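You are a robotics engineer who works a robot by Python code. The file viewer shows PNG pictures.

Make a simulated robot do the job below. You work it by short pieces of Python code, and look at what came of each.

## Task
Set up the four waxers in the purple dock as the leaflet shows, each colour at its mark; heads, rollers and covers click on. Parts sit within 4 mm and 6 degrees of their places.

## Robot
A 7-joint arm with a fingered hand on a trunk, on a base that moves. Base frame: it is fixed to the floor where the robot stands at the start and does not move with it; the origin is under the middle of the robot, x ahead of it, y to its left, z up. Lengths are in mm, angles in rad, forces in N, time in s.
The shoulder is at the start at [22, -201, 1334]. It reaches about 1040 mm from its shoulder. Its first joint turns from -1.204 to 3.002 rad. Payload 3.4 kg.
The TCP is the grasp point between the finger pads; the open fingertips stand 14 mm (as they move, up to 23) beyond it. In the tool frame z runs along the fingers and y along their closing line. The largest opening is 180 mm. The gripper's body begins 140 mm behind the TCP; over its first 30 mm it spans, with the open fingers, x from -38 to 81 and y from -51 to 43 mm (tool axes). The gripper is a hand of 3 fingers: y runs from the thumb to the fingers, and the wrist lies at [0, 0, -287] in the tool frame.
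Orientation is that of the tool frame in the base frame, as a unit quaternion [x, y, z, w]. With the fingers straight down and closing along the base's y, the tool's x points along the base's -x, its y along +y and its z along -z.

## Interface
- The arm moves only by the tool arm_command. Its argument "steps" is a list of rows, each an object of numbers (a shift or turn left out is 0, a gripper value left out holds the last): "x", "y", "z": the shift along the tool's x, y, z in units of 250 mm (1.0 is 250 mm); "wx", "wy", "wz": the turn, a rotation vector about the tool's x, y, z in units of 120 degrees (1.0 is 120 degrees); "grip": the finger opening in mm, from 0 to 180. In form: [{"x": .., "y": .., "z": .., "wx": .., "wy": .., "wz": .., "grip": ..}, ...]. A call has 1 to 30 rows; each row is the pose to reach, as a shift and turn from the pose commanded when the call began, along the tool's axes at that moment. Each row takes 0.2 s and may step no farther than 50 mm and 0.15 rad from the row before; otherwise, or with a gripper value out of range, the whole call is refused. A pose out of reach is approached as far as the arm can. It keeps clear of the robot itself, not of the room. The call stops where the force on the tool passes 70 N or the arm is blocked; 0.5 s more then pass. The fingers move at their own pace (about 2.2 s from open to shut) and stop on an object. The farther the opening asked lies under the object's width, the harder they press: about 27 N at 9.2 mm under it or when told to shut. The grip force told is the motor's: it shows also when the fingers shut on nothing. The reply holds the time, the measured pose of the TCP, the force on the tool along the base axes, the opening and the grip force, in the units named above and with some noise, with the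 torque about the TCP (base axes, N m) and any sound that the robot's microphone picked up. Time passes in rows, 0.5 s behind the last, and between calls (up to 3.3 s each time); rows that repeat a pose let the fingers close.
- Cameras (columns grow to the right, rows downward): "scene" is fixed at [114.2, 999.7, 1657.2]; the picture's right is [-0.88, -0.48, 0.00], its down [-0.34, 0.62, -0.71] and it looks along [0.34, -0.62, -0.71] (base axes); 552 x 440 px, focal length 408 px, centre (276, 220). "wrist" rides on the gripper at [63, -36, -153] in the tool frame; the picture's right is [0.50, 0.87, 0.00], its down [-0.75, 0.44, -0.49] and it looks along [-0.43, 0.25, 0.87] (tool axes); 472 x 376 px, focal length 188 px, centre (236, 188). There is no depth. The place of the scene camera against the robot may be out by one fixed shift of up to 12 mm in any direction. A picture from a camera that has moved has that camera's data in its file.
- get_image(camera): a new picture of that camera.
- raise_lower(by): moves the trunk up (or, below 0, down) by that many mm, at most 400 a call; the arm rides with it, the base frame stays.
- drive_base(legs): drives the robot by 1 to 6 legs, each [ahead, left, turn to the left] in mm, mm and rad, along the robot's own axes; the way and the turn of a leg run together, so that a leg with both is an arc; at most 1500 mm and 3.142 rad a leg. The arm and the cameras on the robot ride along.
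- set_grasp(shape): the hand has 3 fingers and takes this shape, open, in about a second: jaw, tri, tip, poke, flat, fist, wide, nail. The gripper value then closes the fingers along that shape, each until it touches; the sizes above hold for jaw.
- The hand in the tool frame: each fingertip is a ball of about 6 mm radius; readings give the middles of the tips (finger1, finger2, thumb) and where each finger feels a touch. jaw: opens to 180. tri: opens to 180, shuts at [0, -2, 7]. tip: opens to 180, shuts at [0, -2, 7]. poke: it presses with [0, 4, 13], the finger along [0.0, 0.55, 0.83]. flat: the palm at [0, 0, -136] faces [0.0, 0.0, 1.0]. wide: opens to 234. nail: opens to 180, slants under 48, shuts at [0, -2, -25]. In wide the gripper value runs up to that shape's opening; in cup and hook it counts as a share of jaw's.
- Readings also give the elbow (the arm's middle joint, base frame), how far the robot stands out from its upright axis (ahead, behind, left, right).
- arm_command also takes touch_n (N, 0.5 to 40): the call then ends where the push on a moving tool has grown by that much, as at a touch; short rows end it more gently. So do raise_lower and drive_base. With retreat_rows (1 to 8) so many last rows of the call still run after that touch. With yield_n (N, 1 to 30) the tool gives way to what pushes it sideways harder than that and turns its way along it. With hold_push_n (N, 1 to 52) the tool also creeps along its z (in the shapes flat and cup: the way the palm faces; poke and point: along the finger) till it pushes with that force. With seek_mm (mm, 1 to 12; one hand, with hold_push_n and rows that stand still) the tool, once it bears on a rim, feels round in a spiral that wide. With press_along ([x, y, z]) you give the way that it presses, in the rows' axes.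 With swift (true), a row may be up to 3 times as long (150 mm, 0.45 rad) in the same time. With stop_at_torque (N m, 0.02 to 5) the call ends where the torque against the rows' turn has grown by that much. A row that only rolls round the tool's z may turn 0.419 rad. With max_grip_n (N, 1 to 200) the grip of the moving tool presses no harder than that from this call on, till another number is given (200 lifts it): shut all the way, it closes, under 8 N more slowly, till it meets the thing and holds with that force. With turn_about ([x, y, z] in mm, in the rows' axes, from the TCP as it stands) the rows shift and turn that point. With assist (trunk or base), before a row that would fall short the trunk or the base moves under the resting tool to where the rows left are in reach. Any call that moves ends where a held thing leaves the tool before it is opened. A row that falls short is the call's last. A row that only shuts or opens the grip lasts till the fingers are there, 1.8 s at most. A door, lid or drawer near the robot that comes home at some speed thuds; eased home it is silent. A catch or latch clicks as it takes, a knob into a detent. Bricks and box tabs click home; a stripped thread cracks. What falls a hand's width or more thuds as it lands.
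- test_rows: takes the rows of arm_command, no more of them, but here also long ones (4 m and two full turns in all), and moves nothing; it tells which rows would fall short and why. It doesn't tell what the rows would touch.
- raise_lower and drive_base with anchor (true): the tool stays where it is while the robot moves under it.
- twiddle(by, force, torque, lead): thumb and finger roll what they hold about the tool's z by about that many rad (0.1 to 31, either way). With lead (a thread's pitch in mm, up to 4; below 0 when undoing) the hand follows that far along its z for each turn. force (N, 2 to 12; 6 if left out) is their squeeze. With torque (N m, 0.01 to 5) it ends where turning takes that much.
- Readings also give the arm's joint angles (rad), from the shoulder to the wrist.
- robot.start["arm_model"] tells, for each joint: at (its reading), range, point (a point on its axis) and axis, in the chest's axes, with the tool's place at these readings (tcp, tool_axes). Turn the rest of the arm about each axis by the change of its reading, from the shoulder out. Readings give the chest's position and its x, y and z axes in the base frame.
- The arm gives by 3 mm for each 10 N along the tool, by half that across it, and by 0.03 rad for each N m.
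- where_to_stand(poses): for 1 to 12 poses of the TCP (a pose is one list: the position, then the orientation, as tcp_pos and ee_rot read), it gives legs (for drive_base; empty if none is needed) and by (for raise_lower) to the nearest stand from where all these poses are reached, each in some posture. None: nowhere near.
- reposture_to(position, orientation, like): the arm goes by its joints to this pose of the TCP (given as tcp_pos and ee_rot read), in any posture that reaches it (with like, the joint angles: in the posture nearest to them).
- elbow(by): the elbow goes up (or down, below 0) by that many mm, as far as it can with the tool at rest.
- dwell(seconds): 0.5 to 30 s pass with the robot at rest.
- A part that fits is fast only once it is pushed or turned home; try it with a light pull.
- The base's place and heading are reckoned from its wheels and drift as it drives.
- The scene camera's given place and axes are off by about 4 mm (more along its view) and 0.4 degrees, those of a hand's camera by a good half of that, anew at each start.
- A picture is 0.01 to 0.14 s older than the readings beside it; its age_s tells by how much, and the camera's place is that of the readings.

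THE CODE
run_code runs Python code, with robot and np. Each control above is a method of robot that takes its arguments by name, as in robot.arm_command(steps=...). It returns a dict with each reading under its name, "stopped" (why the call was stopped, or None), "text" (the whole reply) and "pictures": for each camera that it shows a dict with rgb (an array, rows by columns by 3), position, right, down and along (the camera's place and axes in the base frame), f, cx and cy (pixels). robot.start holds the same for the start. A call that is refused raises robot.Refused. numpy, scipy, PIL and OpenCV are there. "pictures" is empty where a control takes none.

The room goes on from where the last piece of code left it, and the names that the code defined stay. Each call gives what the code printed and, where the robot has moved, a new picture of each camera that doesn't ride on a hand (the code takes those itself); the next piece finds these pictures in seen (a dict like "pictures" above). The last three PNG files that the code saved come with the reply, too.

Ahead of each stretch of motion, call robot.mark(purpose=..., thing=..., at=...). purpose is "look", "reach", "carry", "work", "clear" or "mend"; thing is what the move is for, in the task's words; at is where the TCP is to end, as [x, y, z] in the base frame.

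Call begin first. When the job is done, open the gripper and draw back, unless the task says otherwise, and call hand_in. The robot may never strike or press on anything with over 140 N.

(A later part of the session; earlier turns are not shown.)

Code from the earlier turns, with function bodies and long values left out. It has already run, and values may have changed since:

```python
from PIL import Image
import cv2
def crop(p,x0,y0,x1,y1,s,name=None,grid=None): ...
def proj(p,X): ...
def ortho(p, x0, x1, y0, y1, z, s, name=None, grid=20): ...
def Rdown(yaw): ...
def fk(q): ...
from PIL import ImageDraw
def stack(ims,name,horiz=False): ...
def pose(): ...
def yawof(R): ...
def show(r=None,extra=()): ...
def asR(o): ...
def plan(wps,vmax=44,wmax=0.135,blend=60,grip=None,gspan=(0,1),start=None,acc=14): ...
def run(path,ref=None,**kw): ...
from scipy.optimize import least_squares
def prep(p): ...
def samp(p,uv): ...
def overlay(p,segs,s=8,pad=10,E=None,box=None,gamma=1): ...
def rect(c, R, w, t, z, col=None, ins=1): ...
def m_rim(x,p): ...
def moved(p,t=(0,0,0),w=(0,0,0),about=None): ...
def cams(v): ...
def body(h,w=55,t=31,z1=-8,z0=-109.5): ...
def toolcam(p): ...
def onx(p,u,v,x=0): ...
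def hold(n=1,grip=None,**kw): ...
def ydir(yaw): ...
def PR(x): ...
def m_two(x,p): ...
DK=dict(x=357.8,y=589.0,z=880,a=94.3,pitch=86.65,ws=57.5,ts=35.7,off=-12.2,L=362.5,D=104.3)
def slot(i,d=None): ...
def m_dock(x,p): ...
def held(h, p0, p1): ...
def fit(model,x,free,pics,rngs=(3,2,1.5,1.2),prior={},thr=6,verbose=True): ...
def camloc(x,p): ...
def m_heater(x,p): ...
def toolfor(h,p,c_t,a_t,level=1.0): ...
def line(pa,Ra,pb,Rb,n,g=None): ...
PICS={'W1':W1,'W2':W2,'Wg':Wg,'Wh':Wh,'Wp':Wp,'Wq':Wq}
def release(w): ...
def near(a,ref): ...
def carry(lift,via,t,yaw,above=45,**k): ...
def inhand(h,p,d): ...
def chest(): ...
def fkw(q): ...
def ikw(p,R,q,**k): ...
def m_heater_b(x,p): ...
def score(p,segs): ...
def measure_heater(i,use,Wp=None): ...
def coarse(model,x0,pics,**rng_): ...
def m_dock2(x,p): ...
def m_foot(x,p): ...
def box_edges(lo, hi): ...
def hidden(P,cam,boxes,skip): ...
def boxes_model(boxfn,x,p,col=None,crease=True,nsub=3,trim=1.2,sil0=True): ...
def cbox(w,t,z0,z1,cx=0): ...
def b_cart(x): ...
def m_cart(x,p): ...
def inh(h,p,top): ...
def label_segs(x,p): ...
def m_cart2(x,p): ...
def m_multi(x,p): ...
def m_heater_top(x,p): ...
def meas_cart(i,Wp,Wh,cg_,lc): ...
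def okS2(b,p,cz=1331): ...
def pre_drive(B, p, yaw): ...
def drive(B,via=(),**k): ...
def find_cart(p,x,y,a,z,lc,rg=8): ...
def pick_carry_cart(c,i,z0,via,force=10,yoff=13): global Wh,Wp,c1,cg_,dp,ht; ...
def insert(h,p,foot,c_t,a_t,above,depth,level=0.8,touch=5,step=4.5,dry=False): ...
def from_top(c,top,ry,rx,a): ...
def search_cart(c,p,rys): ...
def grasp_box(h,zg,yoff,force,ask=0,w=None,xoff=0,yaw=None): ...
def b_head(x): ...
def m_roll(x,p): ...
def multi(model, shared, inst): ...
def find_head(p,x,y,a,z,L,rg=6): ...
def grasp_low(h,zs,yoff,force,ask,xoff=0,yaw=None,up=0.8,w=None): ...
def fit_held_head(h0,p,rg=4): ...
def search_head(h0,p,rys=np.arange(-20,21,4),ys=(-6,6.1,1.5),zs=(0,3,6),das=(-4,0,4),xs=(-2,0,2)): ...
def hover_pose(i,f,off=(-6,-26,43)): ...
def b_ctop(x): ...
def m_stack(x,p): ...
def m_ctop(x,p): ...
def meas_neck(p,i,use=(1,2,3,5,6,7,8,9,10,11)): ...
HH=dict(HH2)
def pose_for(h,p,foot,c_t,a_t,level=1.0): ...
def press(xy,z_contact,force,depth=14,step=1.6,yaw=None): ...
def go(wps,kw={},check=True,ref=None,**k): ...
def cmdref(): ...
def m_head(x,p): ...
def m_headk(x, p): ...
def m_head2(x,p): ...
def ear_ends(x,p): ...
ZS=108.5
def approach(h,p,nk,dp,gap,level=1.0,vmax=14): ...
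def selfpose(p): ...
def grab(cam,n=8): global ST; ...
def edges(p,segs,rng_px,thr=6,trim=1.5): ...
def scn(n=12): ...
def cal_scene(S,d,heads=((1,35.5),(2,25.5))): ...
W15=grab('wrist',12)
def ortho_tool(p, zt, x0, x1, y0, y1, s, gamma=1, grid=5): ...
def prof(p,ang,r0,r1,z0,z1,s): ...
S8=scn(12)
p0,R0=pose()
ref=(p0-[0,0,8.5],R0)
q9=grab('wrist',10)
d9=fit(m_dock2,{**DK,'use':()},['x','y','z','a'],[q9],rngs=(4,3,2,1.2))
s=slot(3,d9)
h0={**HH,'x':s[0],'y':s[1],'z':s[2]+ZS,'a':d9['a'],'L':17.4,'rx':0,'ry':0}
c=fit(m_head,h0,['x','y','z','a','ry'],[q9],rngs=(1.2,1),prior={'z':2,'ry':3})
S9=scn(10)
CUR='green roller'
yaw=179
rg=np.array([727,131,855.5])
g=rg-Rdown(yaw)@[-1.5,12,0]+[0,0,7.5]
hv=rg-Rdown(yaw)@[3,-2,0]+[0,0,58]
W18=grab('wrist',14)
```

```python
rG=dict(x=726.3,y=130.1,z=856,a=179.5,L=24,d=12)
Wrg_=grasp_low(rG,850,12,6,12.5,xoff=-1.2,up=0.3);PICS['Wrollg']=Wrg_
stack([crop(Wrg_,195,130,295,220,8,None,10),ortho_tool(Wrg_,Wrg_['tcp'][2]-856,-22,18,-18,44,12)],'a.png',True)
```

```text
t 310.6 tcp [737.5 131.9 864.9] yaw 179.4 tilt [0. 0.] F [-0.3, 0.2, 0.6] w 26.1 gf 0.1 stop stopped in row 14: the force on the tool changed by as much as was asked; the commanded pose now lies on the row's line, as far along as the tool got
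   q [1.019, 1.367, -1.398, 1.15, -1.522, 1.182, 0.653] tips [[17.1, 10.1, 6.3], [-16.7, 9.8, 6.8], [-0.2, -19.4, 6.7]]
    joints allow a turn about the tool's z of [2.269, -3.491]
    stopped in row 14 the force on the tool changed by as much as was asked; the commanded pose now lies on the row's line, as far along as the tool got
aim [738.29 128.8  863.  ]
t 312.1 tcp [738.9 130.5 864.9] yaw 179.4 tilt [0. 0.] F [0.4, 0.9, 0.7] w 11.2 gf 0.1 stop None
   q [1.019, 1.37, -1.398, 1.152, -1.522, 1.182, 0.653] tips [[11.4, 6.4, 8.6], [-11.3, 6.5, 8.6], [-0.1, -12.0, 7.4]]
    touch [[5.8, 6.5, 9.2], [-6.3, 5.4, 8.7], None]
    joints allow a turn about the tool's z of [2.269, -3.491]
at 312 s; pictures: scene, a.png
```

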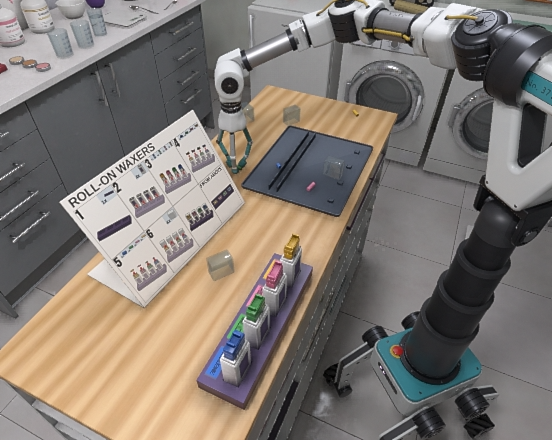

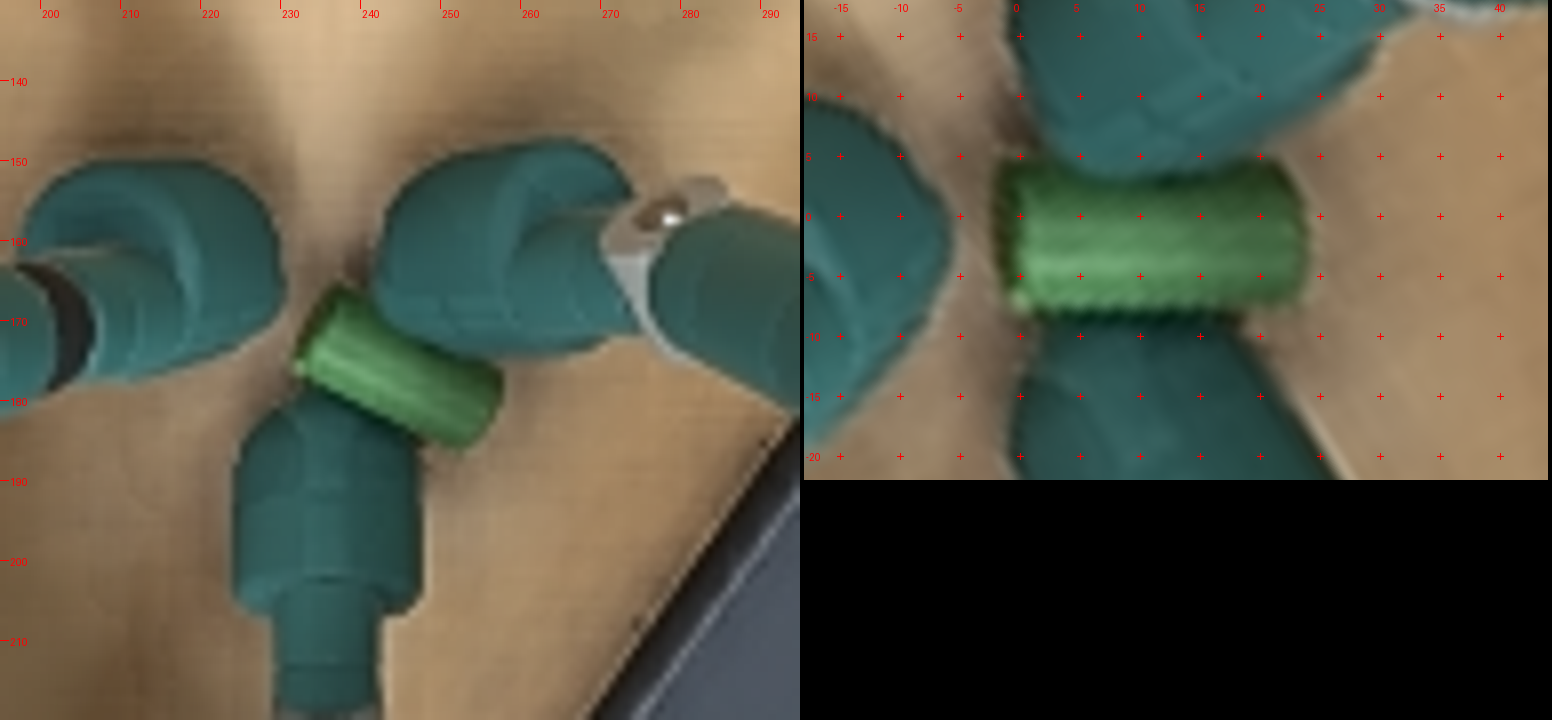

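```python
p0,R0=pose()
robot.mark(purpose='carry',thing=CUR,at=[355.,640.,1018.])
r=run(line(p0,R0,p0+[0,0,16],R0,3));show(r)
q=grab('wrist',10)
stack([crop(q,195,130,295,220,8,None,10),ortho_tool(q,8.9,-22,18,-18,44,12)],'a.png',True)
```

```text
t 313.6 tcp [739.9 131.8 881.5] yaw 179.4 tilt [0. 0.] F [0.4, 0.7, -0.1] w 12.7 gf 0.0 stop None
   q [1.042, 1.384, -1.384, 1.171, -1.532, 1.218, 0.66] tips [[11.9, 7.4, 6.5], [-11.3, 6.8, 6.7], [0.3, -13.1, 7.3]]
    touch [[5.7, 7.1, 7.3], [-5.8, 6.5, 8.6], None]
    joints allow a turn about the tool's z of [2.269, -3.491]
at 314 s; pictures: scene, a.png
```

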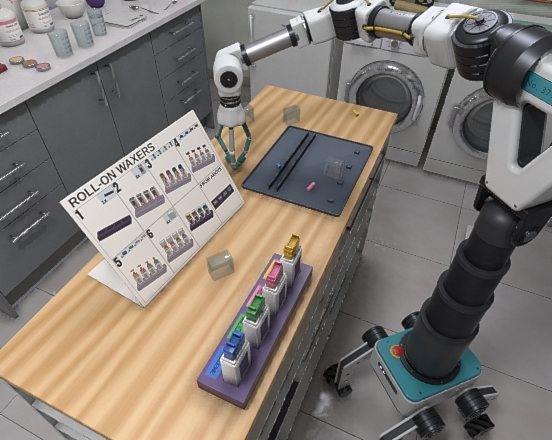

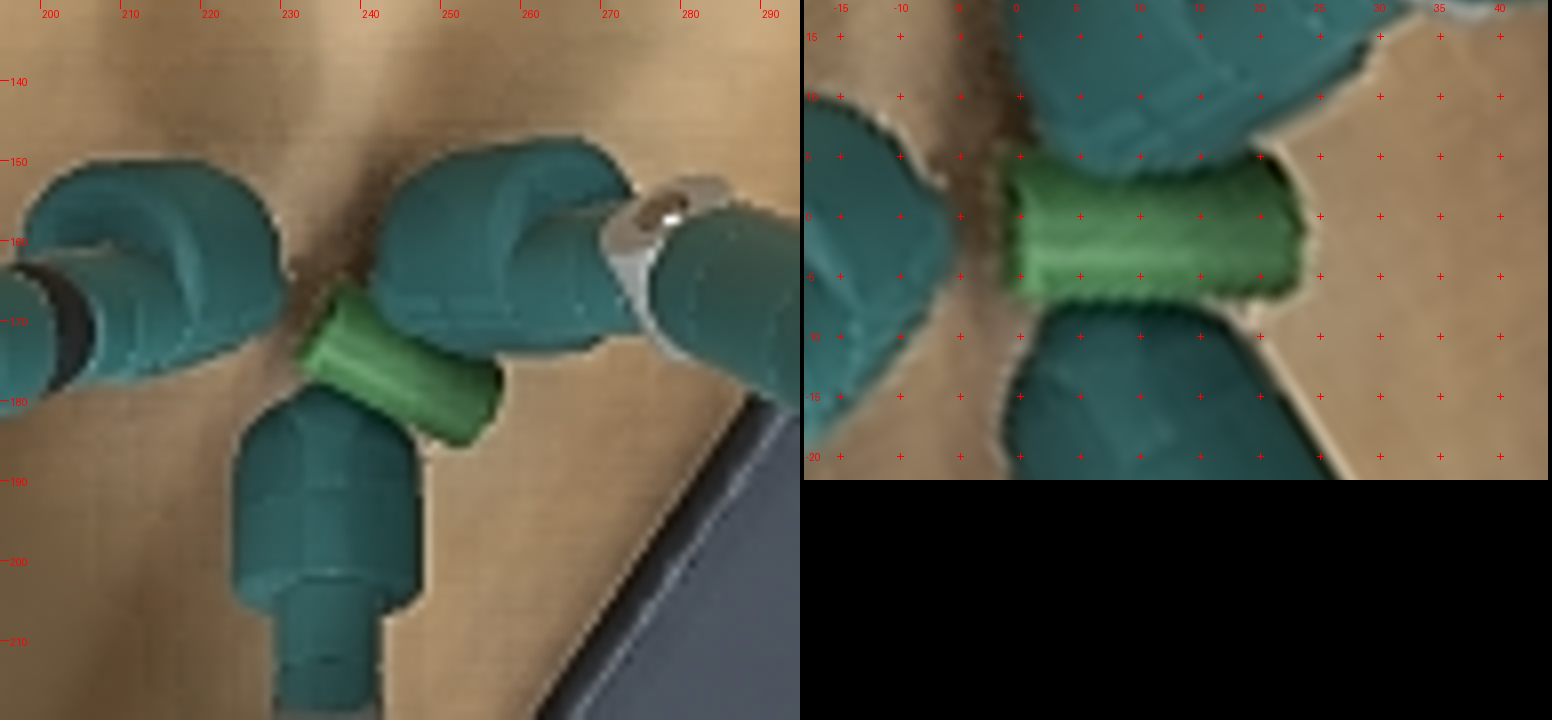

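```python
from scipy.optimize import minimize
def roll_poly(x,p,n=24):
    c,R=PR(x);t=np.linspace(0,2*np.pi,n,endpoint=False)
    P=np.vstack([c+np.c_[np.full(n,s*x['L']/2),np.cos(t)*x['d']/2,np.sin(t)*x['d']/2]@R.T for s in(1,-1)])
    uv=proj(p,P).astype(np.float32);return cv2.convexHull(uv)[:,0,:]
def sdf_poly(H,U):
    d=np.roll(H,-1,0)-H;n=np.c_[d[:,1],-d[:,0]];n/=np.linalg.norm(n,axis=1)[:,None]+1e-9
    if ((H.mean(0)-H)*n).sum(1).mean()>0:n=-n
    return (U@n.T-(H*n).sum(1)).max(1)
def chroma(rgb): 
    v=np.log(np.clip(rgb,0,255)+8);return np.stack([v[...,0]-v[...,1],v[...,2]-v[...,1]],-1)
def fit_roll(x,p,free=('x','y','a'),prior={},pad=4,show_=True,nit=2):
    x=dict(x);x.setdefault('rx',0);x.setdefault('ry',0);x00=dict(x)
    for it in range(nit):
        H=roll_poly(x,p);lo=np.floor(H.min(0)-pad-1).astype(int);hi=np.ceil(H.max(0)+pad+1).astype(int)
        vv,uu=np.mgrid[lo[1]:hi[1],lo[0]:hi[0]];U=np.c_[uu.ravel()+.5,vv.ravel()+.5];I=p['rgb'][vv.ravel(),uu.ravel()]
        sd=sdf_poly(H,U);C=chroma(I)
        fg=np.median(C[sd<-2.5],0)
        teal=(C[:,0]<-0.42)&(np.abs(C[:,1]+0.03)<0.14)
        tm=cv2.dilate(teal.reshape(vv.shape).astype(np.uint8),np.ones((3,3))).ravel()>0
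        bgm=(sd>2)&~tm;bg=np.median(C[bgm],0) if bgm.sum()>10 else np.zeros(2)
        al=np.clip(((C-bg)@(fg-bg))/((fg-bg)@(fg-bg)),0,1)
        use=(np.abs(sd)<pad)&~tm
        def res(v):
            y=dict(x);y.update({k:x[k]+d for k,d in zip(free,v)})
            m=1/(1+np.exp(sdf_poly(roll_poly(y,p),U[use]).astype(float)/0.45))
            return np.r_[m-al[use],[(y[k]-x00[k])/prior.get(k,30)*0.3 for k in free]]
        s=least_squares(res,np.zeros(len(free)),diff_step=None,x_scale=1.0,jac=lambda v:np.array([(res(v+0.05*e)-res(v-0.05*e))/0.1 for e in np.eye(len(free))]).T,loss='soft_l1',f_scale=0.3)
        x.update({k:x[k]+d for k,d in zip(free,s.x)})
    if show_:print({k:round(float(x[k]),2) for k in free},'tool',p['R'].T@(PR(x)[0]-p['tcp']))
    return x
def ov_roll(x,p,s=12,pad=10,gamma=1):
    H=roll_poly(x,p);lo=np.floor(H.min(0)-pad).astype(int);hi=np.ceil(H.max(0)+pad).astype(int)
    q=dict(p);q['rgb']=255*(np.clip(p['rgb'],0,255)/255)**gamma
    c=crop(q,lo[0],lo[1],hi[0],hi[1],s,None,10);d=ImageDraw.Draw(c);P=[tuple(v) for v in (H-lo)*s];d.line(P+P[:1],fill=(255,0,0));return c
a0=fit_roll(rG,W18,('x','y','a','L','d'))
a1=fit_roll({**a0},Wrg_,('x','y','a','L','d'))
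a2=fit_roll(held(a1,Wrg_,q),q,('x','y','a'))
a2z=fit_roll(held(a1,Wrg_,q),q,('x','y','a','z'))
qq=grab('wrist',10);a3=fit_roll(held(a2,q,qq),qq,('x','y','a'))
stack([ov_roll(a0,W18,9),ov_roll(a1,Wrg_,9),ov_roll(a2,q,9),ov_roll(a3,qq,9)],'a.png',True)
```

```text
{'x': 726.85, 'y': 130.02, 'a': 180.18, 'L': 23.2, 'd': 11.62} tool [ 0.62 -3.87 56.19]
{'x': 726.67, 'y': 131.1, 'a': 184.12, 'L': 21.69, 'd': 12.95} tool [-1.34 10.37  9.49]
{'x': 728.95, 'y': 131.34, 'a': 182.95} tool [-0.7  10.52  9.49]
{'x': 728.15, 'y': 132.5, 'a': 181.9, 'z': 870.44} tool [-1.85 11.34 12.3 ]
{'x': 728.95, 'y': 131.31, 'a': 183.1} tool [-0.67 10.52  9.49]
at 314 s; pictures: a.png
```

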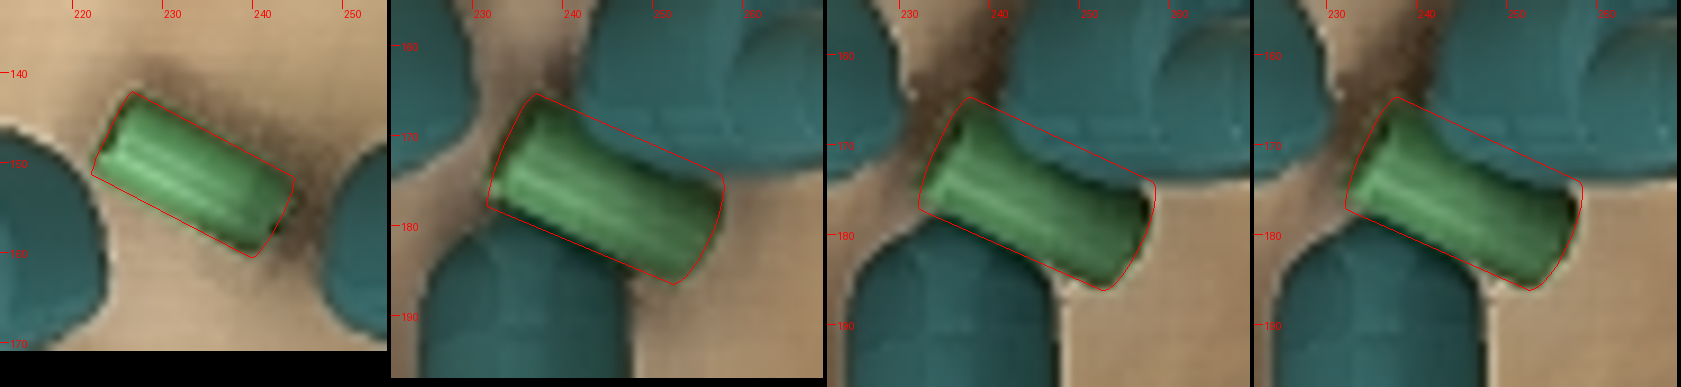

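```python
p0,R0=pose();hv=slot(2)+[-5,-11,0];hv[2]=1055
go([(p0+[-15,0,90],183,50),((570,260,1040),222,100),((420,520,1058),262,80),(hv,274.3)],acc=11)
W19=grab('wrist',14);PICS['W19']=W19
dp=fit(m_dock2,{**DK,'use':()},['x','y','z','a'],[W19],rngs=(4,3,2,1.2));s=slot(2,dp);print(s,s[2]+ZS)
stack([crop(W19,190,100,290,210,7,None,10),ortho(W19,s[0]-20,s[0]+20,s[1]-30,s[1]+30,s[2]+ZS+21.5,14,grid=5)],'a.png',True)
ortho_tool(W19,10,-22,18,-18,44,12).save('b.png')
```

```text
t 318.1 tcp [ 349.   617.3 1054.1] yaw 274.6 tilt [-0.23  0.11] F [0.8, 0.5, 1.1] w 12.7 gf 0.1 stop None
   q [1.433, 0.382, -1.33, 1.347, -1.744, 1.721, 0.164] tips [[11.3, 6.3, 8.6], [-10.5, 5.8, 7.0], [0.3, -13.1, 7.3]]
    touch [[6.3, 5.7, 6.9], [-5.7, 6.8, 8.4], None]
    joints allow a turn about the tool's z of [2.967, -3.142]
{'x': 359.45, 'y': 585.19, 'z': 883.84, 'a': 94.21} n [699] med res 0.10
[356.27 628.4  883.84] 992.3369725872077
at 318 s; pictures: scene, a.png, b.png
```

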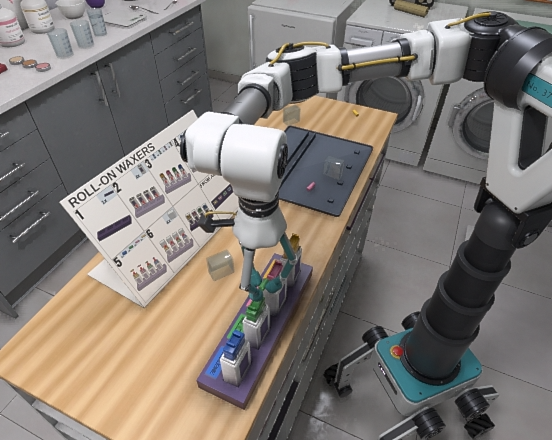

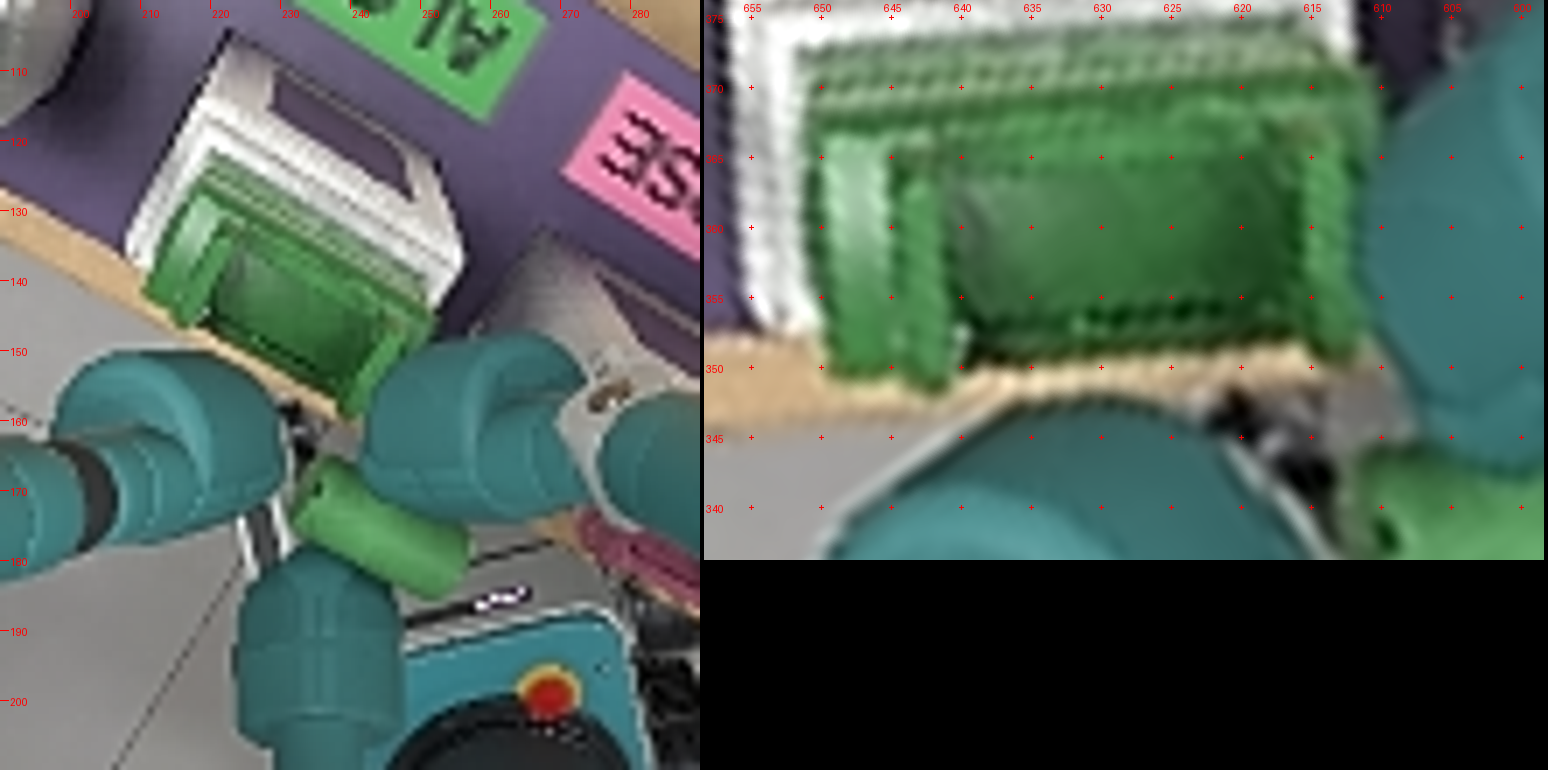

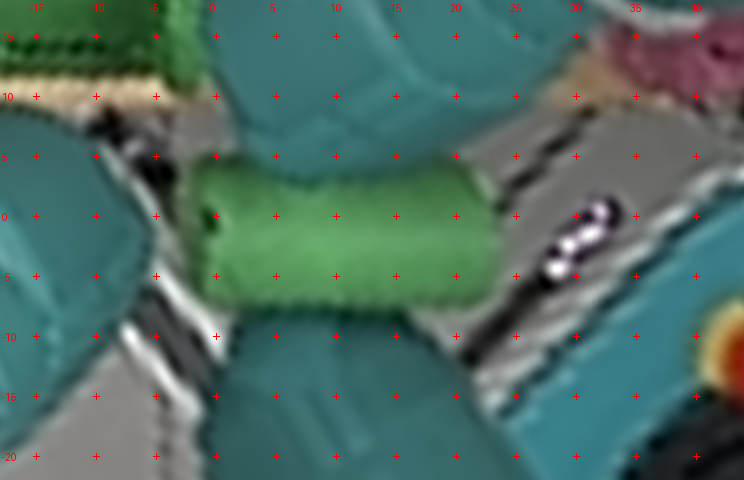

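```python
def roll_go(i,dp,cxy,a,f,zc,yaw):
    # hand pose that puts the roller's centre at cxy, zc over the dock top
    R=Rdown(yaw);return np.array([cxy[0],cxy[1],dp['z']+zc])-R@np.array(f),R
def roll_check(i,dp,cxy,f,n=10):
    q=grab('wrist',n);dq=fit(m_dock2,{**dp,'use':()},['x','y','z','a'],[q],rngs=(3,2,1.2),verbose=False)
    t=np.array([cxy[0],cxy[1],slot(i,dp)[2]])+slot(i,dq)-slot(i,dp);c=q['tcp']+q['R']@np.array(f)
    e=t[:2]-c[:2];print('needed shift',e,'centre over dock %.1f'%(c[2]-dq['z']),'yaw %.1f'%yawof(q['R']));return q,dq,e,c[2]-dq['z']
fG=(-1.2,10.45,10);cG=(357.2,628.3)
pa,Ra=roll_go(2,dp,cG,94.6,fG,130+6+2.5,274.5)
go([(pa+[0,0,10],Ra,10),(pa,Ra)],vmax=14,wmax=.05,acc=6)
q,dq,e,zc=roll_check(2,dp,cG,fG)
crop(q,200,125,285,205,10,'a.png',10)
```

```text
t 320.2 tcp [ 357.   637.7 1031.7] yaw 274.6 tilt [-0.24  0.22] F [-0.5, -0.6, 0.0] w 12.9 gf 0.1 stop None
   q [1.415, 0.339, -1.346, 1.251, -1.772, 1.679, 0.11] tips [[10.9, 5.8, 6.6], [-10.5, 5.8, 7.0], [0.3, -13.1, 7.3]]
    touch [[5.4, 6.0, 8.1], [-6.0, 6.1, 8.2], None]
    joints allow a turn about the tool's z of [2.967, -2.967]
needed shift [0.12 0.8 ] centre over dock 138.6 yaw 274.7
at 320 s; pictures: scene, a.png
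```

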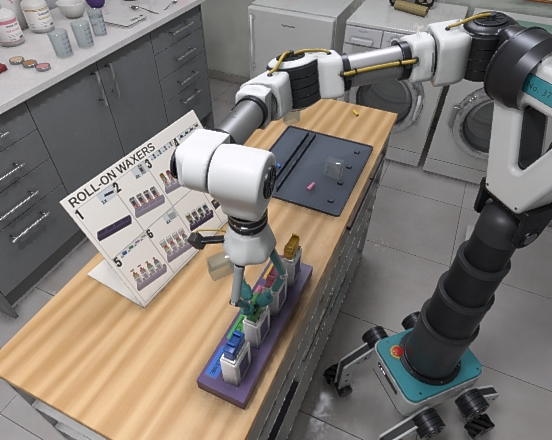

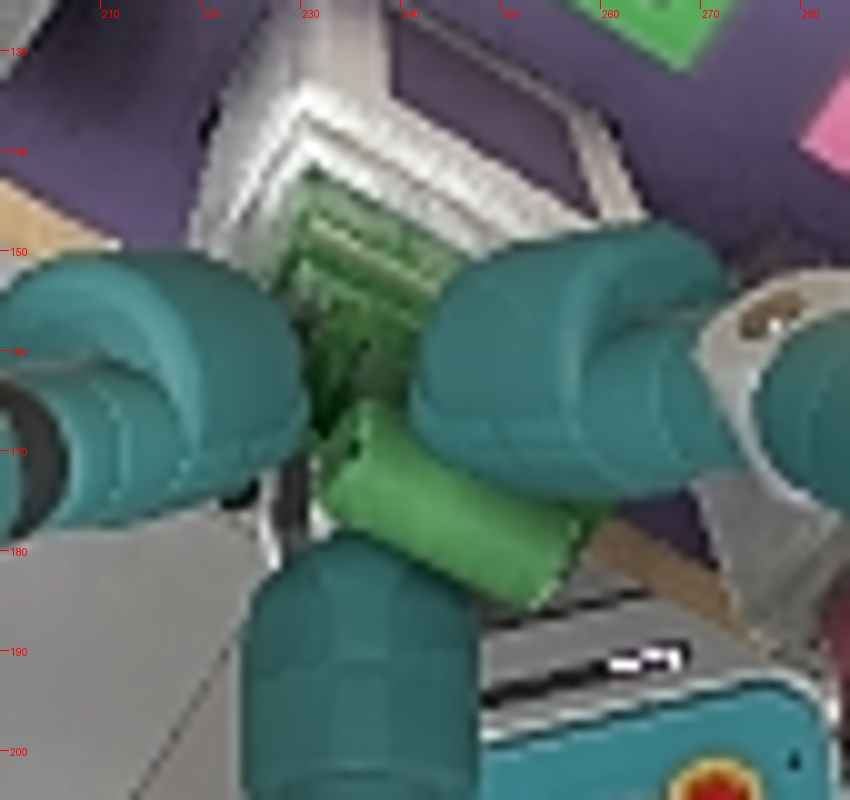

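```python
p0,R0=pose();pa=p0+[e[0],e[1],-1.5]
r=run(line(p0,R0,pa,R0,1)+line(pa,R0,pa-[0,0,zc-1.5-128],R0,5),touch_n=2);show(r)
q2,dq2,e2,zc2=roll_check(2,dp,cG,fG)
S9=scn(10)
stack([crop(q2,205,135,280,205,11,None,10),crop(S9,232,275,280,335,13,None,5)],'a.png',True)
ortho_tool(q2,10,-22,18,-18,44,12).save('b.png')
```

```text
t 321.9 tcp [ 356.4  637.3 1020. ] yaw 274.6 tilt [-0.24  0.22] F [0.1, 0.8, 1.1] w 12.5 gf 0.1 stop None
   q [1.401, 0.339, -1.353, 1.248, -1.78, 1.663, 0.108] tips [[10.5, 6.8, 6.6], [-11.3, 6.7, 7.8], [0.3, -13.1, 7.3]]
    touch [[7.1, 8.2, 11.8], [-6.7, 5.8, 8.8], None]
    joints allow a turn about the tool's z of [2.967, -2.967]
needed shift [ 0.74 -0.03] centre over dock 127.4 yaw 274.5
at 322 s; pictures: scene, a.png, b.png
```

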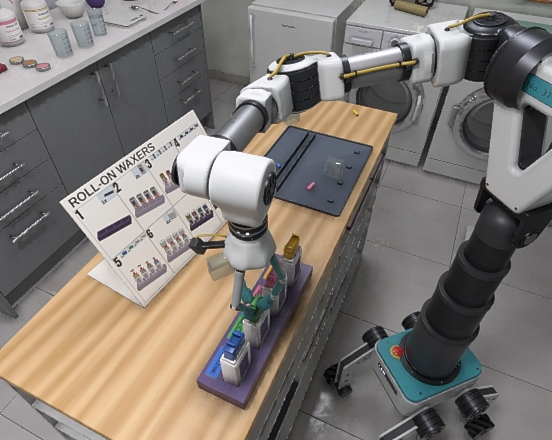

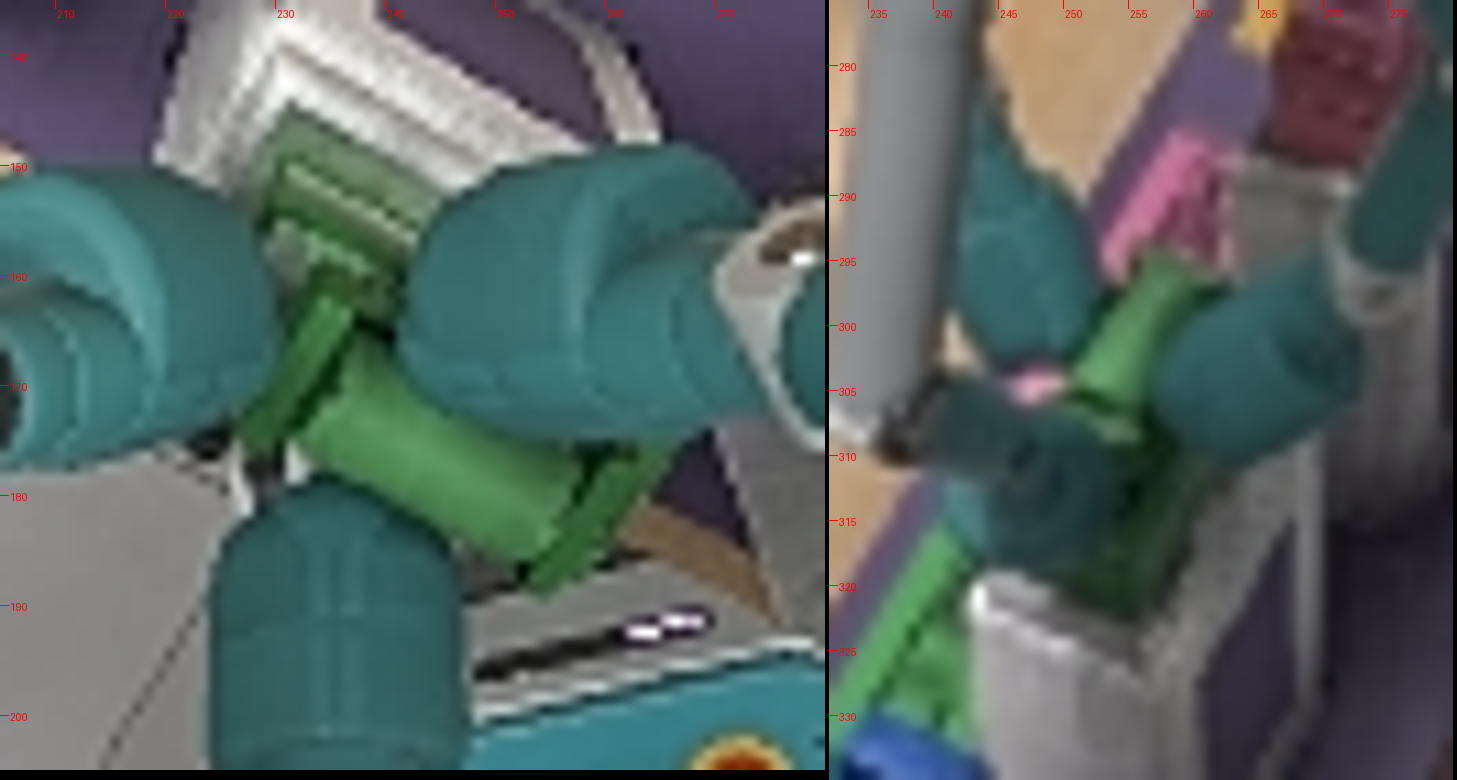

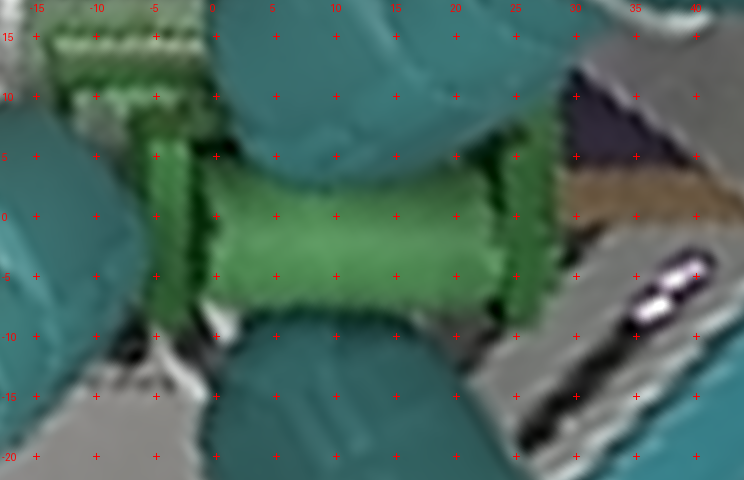

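```python
release(20)
p0,R0=pose();s=slot(2,dq2);c=np.array(cG)+(s-slot(2,dp))[:2]
robot.mark(purpose='work',thing=CUR,at=[float(c[0]+1.2),float(c[1]),1028.])
go([(p0+[0,0,15],R0,6),((c[0]+1.2,c[1],1037.5),R0)],vmax=12,acc=7,check=False)
q3=grab('wrist',10);S9=scn(10)
d3=fit(m_dock2,{**dp,'use':()},['x','y','z','a'],[q3],rngs=(3,2,1.2));s=slot(2,d3);print(s,q3['tcp'])
stack([crop(q3,200,125,275,195,11,None,10),crop(S9,232,275,280,335,13,None,5)],'a.png',True)
```

```text
t 323.8 tcp [ 357.1  626.8 1037. ] yaw 274.6 tilt [-0.24  0.22] F [-0.2, -0.4, -0.1] w 20.5 gf 0.0 stop None
   q [1.419, 0.367, -1.342, 1.297, -1.763, 1.689, 0.129] tips [[13.5, 9.0, 6.6], [-14.1, 7.5, 8.6], [0.5, -17.0, 7.0]]
    joints allow a turn about the tool's z of [2.967, -3.142]
{'x': 358.95, 'y': 584.02, 'z': 881.89, 'a': 94.1} n [661] med res 0.10
[355.85 627.23 881.89] [ 357.45  626.53 1036.75]
at 324 s; pictures: scene, a.png
```

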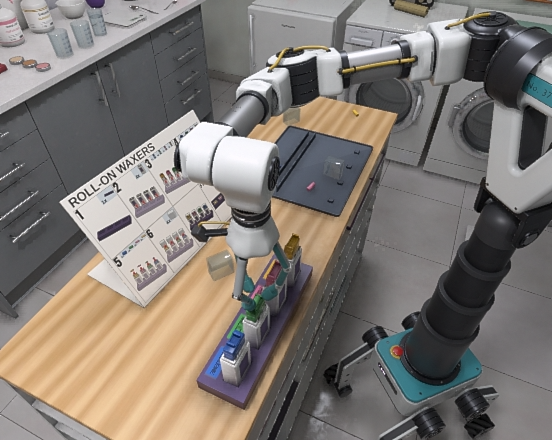

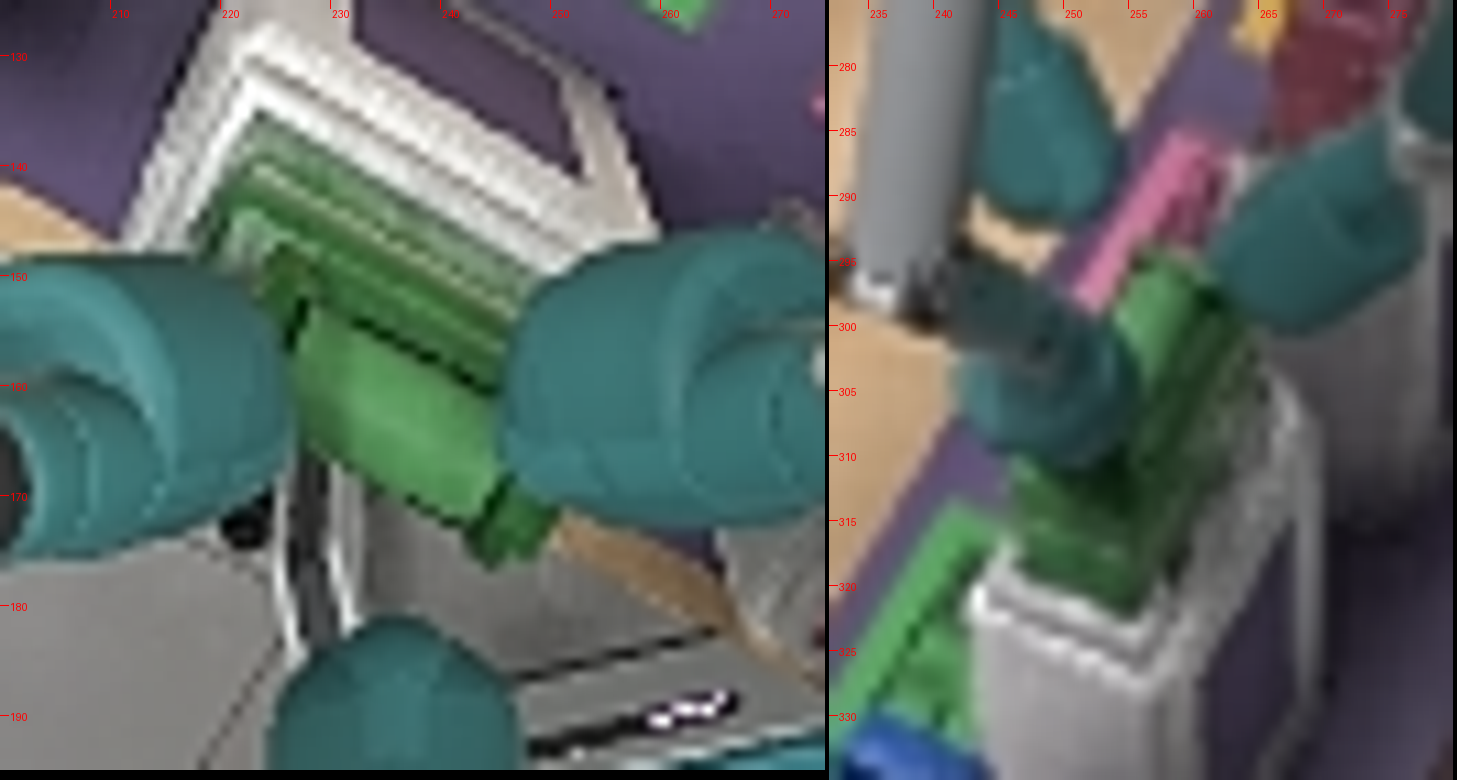

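```python
def press_tips(xy,zc,force,depth=16,step=1.7):
    p0,R0=pose();pa=np.array([xy[0],xy[1],zc+3]);n=max(1,int(np.ceil(abs(pa[2]-p0[2])/5)))
    r=run([(p0,R0,0)]+line(p0,R0,pa,R0,n,0)+line(pa,R0,pa-[0,0,depth+3],R0,int(np.ceil((depth+3)/step)),0),touch_n=force,max_grip_n=10);show(r);return r
r=press_tips((358.0,627.1),1028.5,14)
q8=grab('wrist',8);S8=scn(10)
stack([crop(q8,200,125,285,205,10,None,10),crop(S8,232,275,280,335,13,None,5)],'a.png',True)
```

```text
t 327.5 tcp [ 358.9  625.9 1029.5] yaw 274.6 tilt [-0.23  0.11] F [1.2, -1.1, 4.3] w 0.2 gf 9.9 stop stopped in row 13: the force on the tool changed by as much as was asked; the commanded pose now lies on the row's line, as far along as the tool got
   q [1.408, 0.365, -1.349, 1.286, -1.768, 1.677, 0.119] tips [[4.7, 3.2, 6.8], [-3.2, 3.0, 7.0], [-0.7, -4.4, 7.0]]
    joints allow a turn about the tool's z of [2.967, -3.142]
    heard snap
    stopped in row 13 the force on the tool changed by as much as was asked; the commanded pose now lies on the row's line, as far along as the tool got
at 328 s; pictures: scene, a.png
```

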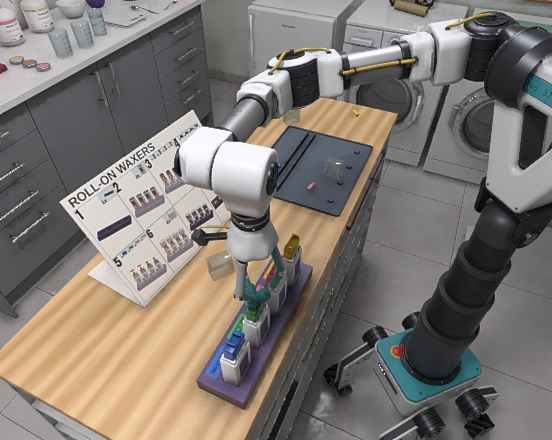

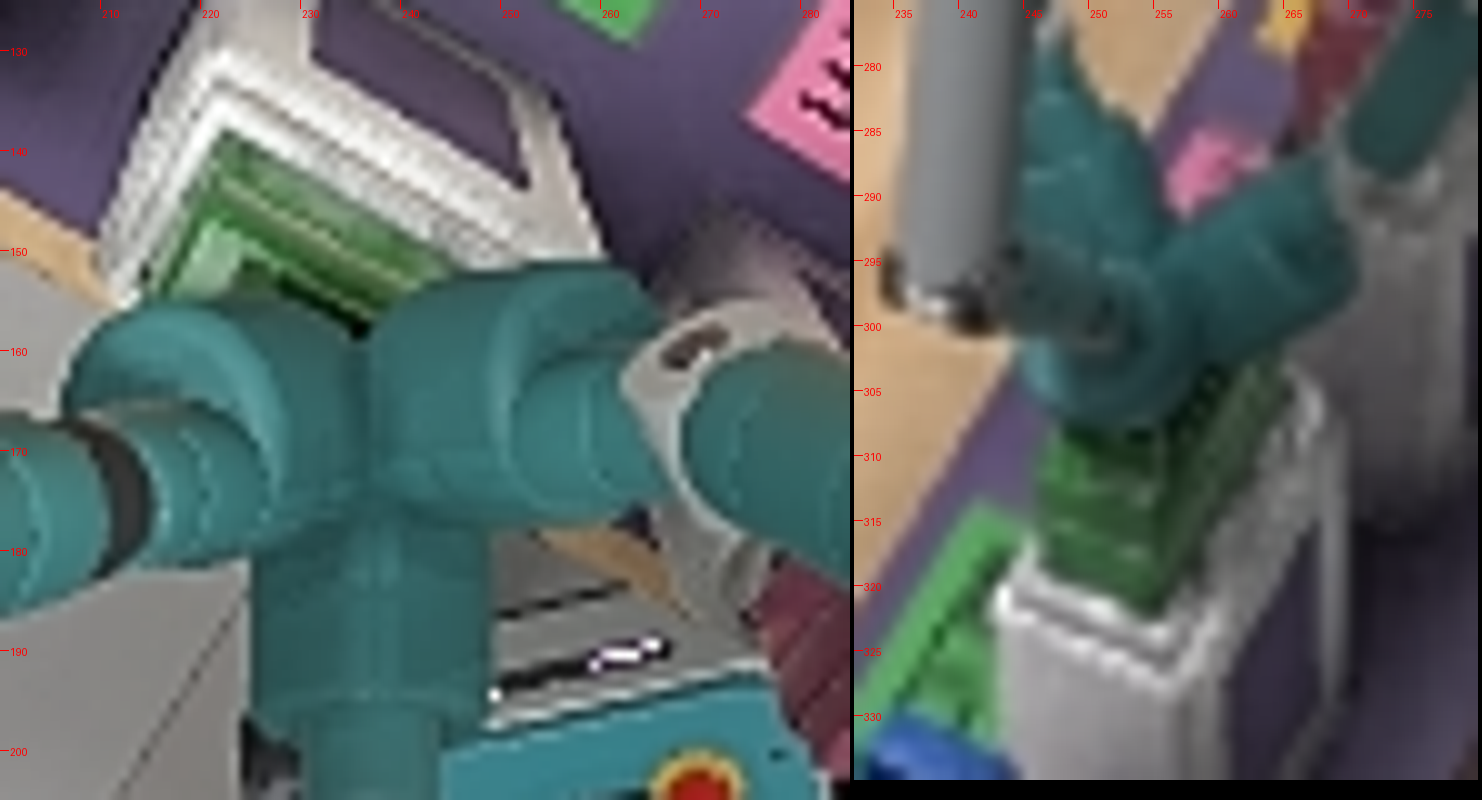

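```python
CUR='blue roller';yaw=158
rb=np.array([617.8,59,860.5]);g=rb-Rdown(yaw)@[-1.2,8,0]+[0,0,7.5]
robot.mark(purpose='reach',thing=CUR,at=[float(v) for v in g])
hv=rb-Rdown(yaw)@[2,1,0]+[0,0,52]
ref=cmdref();p0=ref[0]
go([(p0+[0,0,32],274.4,14),((440,500,1062),252,80),((570,190,1005),190,100),(hv+[-6,12,45],yaw+3,35),(hv,yaw)],ref=ref,grip=22,gspan=(0.2,1))
W20=grab('wrist',14);PICS['W20']=W20
a0=fit_roll(dict(x=617.8,y=59,z=860.5,a=145,L=15.5,d=12),W20,('x','y','a','L','d'),nit=3)
stack([ov_roll(a0,W20,14,pad=16),ortho(W20,585,645,30,90,860.5,12,grid=5)],'a.png',True)
crop(scn(10),232,275,280,335,12,'b.png',5)
```

```text
t 332.4 tcp [619.  59. 916.] yaw 158.0 tilt [ 0.26 -0.38] F [0.3, 0.1, 0.2] w 22.8 gf 0.0 stop None
   q [1.021, 1.74, -1.468, 1.691, -1.546, 1.119, 1.216] tips [[15.1, 8.5, 6.9], [-15.5, 8.6, 7.5], [0.0, -17.2, 6.6]]
    joints allow a turn about the tool's z of [1.745, -4.189]
{'x': 617.71, 'y': 62.03, 'a': 146.74, 'L': 15.23, 'd': 11.8} tool [-1.74  3.75 53.78]
at 332 s; pictures: scene, a.png, b.png
```

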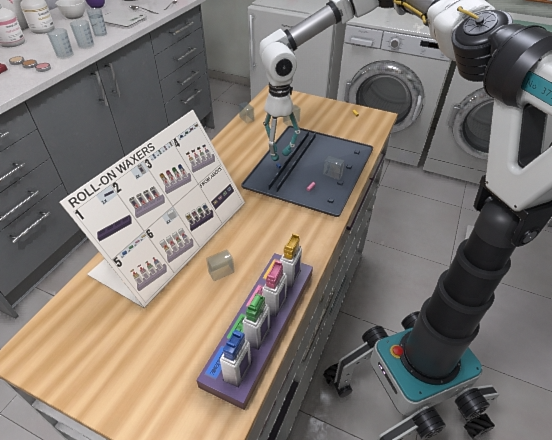

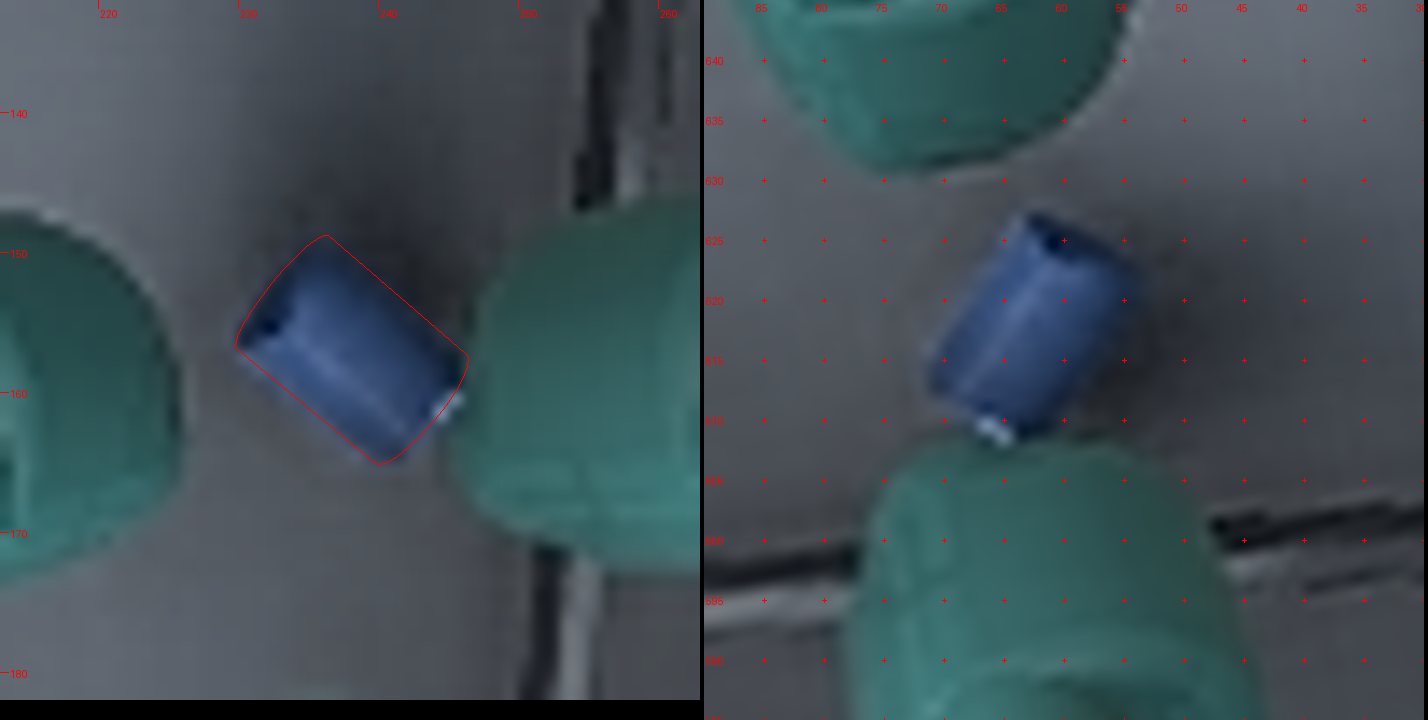

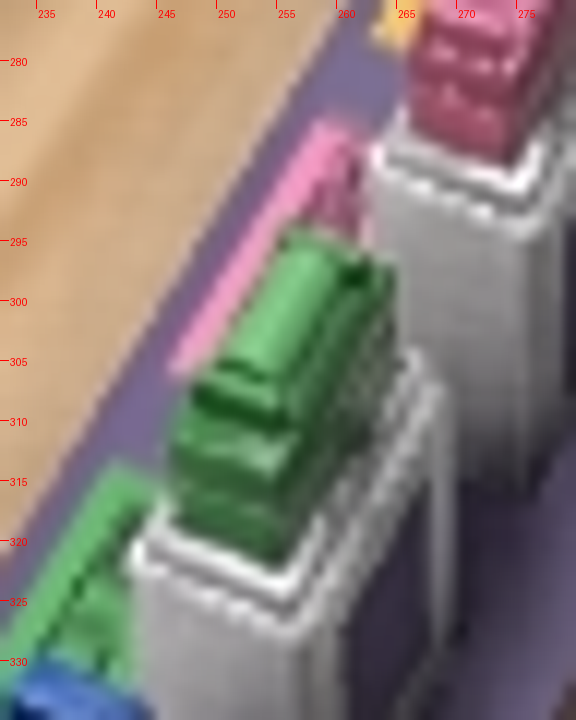

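```python
rB=a0;R=Rdown(158)
g=np.array([rB['x'],rB['y'],867.6])-R@[-0.2,9.3,0]
p0,R0=pose()
go([(g+[0,0,28],R,12),(g+[0,0,14],R)],vmax=16,acc=7,grip=18.5,check=False)
q=grab('wrist',12)
a1=fit_roll(rB,q,('x','y','a'))
stack([ov_roll(a1,q,12,pad=16),ortho_tool(q,q['tcp'][2]-860.5,-22,18,-18,34,12)],'a.png',True)
```

```text
t 333.7 tcp [625.2  58.7 882.8] yaw 158.0 tilt [-0.06  0.1 ] F [-0.1, 0.1, 0.7] w 19.0 gf 0.0 stop None
   q [0.986, 1.698, -1.508, 1.63, -1.531, 1.044, 1.189] tips [[13.3, 8.1, 6.8], [-13.8, 7.9, 7.4], [-0.3, -15.3, 6.8]]
    joints allow a turn about the tool's z of [1.745, -4.189]
{'x': 617.53, 'y': 63.26, 'a': 145.48} tool [-1.09  8.71 22.64]
at 334 s; pictures: scene, a.png
```

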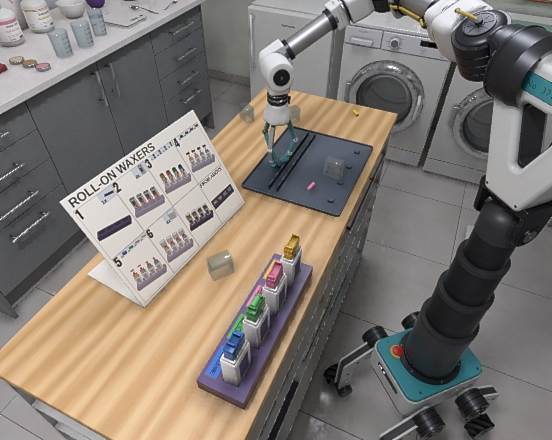

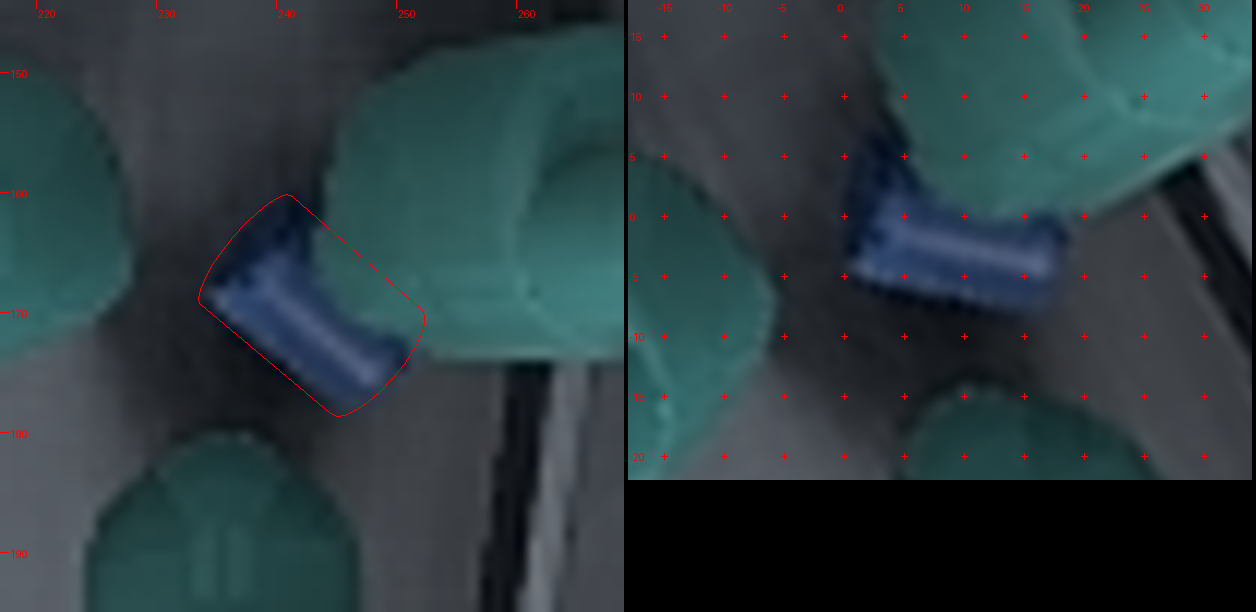

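```python
p0,R0=pose();sh=R0@[-0.5,-0.4,0]
pa=p0+sh+[0,0,-3]
r=run(line(p0,R0,pa,R0,1)+line(pa,R0,np.r_[pa[:2],863.5],R0,8),touch_n=2.2);show(r)
q=grab('wrist',10);print(q['tcp'])
a1=fit_roll(a1,q,('x','y','a'))
stack([ov_roll(a1,q,12,pad=16),ortho_tool(q,q['tcp'][2]-860.5,-22,18,-18,34,12)],'a.png',True)
```

```text
t 335.8 tcp [626.1  58.8 871.4] yaw 158.0 tilt [-0.1  -0.06] F [1.8, -0.5, 0.8] w 18.5 gf 0.1 stop stopped in row 8: the force on the tool changed by as much as was asked; the commanded pose now lies on the row's line, as far along as the tool got
   q [0.97, 1.679, -1.517, 1.614, -1.531, 1.018, 1.189] tips [[12.5, 6.2, 7.1], [-13.8, 7.9, 7.4], [-0.3, -15.3, 6.8]]
    touch [[26.0, 16.4, -2.7], None, None]
    joints allow a turn about the tool's z of [1.745, -4.014]
    stopped in row 8 the force on the tool changed by as much as was asked; the commanded pose now lies on the row's line, as far along as the tool got
[625.22  59.95 871.44]
{'x': 618.28, 'y': 65.86, 'a': 151.88} tool [-2.87  8.63 10.96]
at 336 s; pictures: scene, a.png
```

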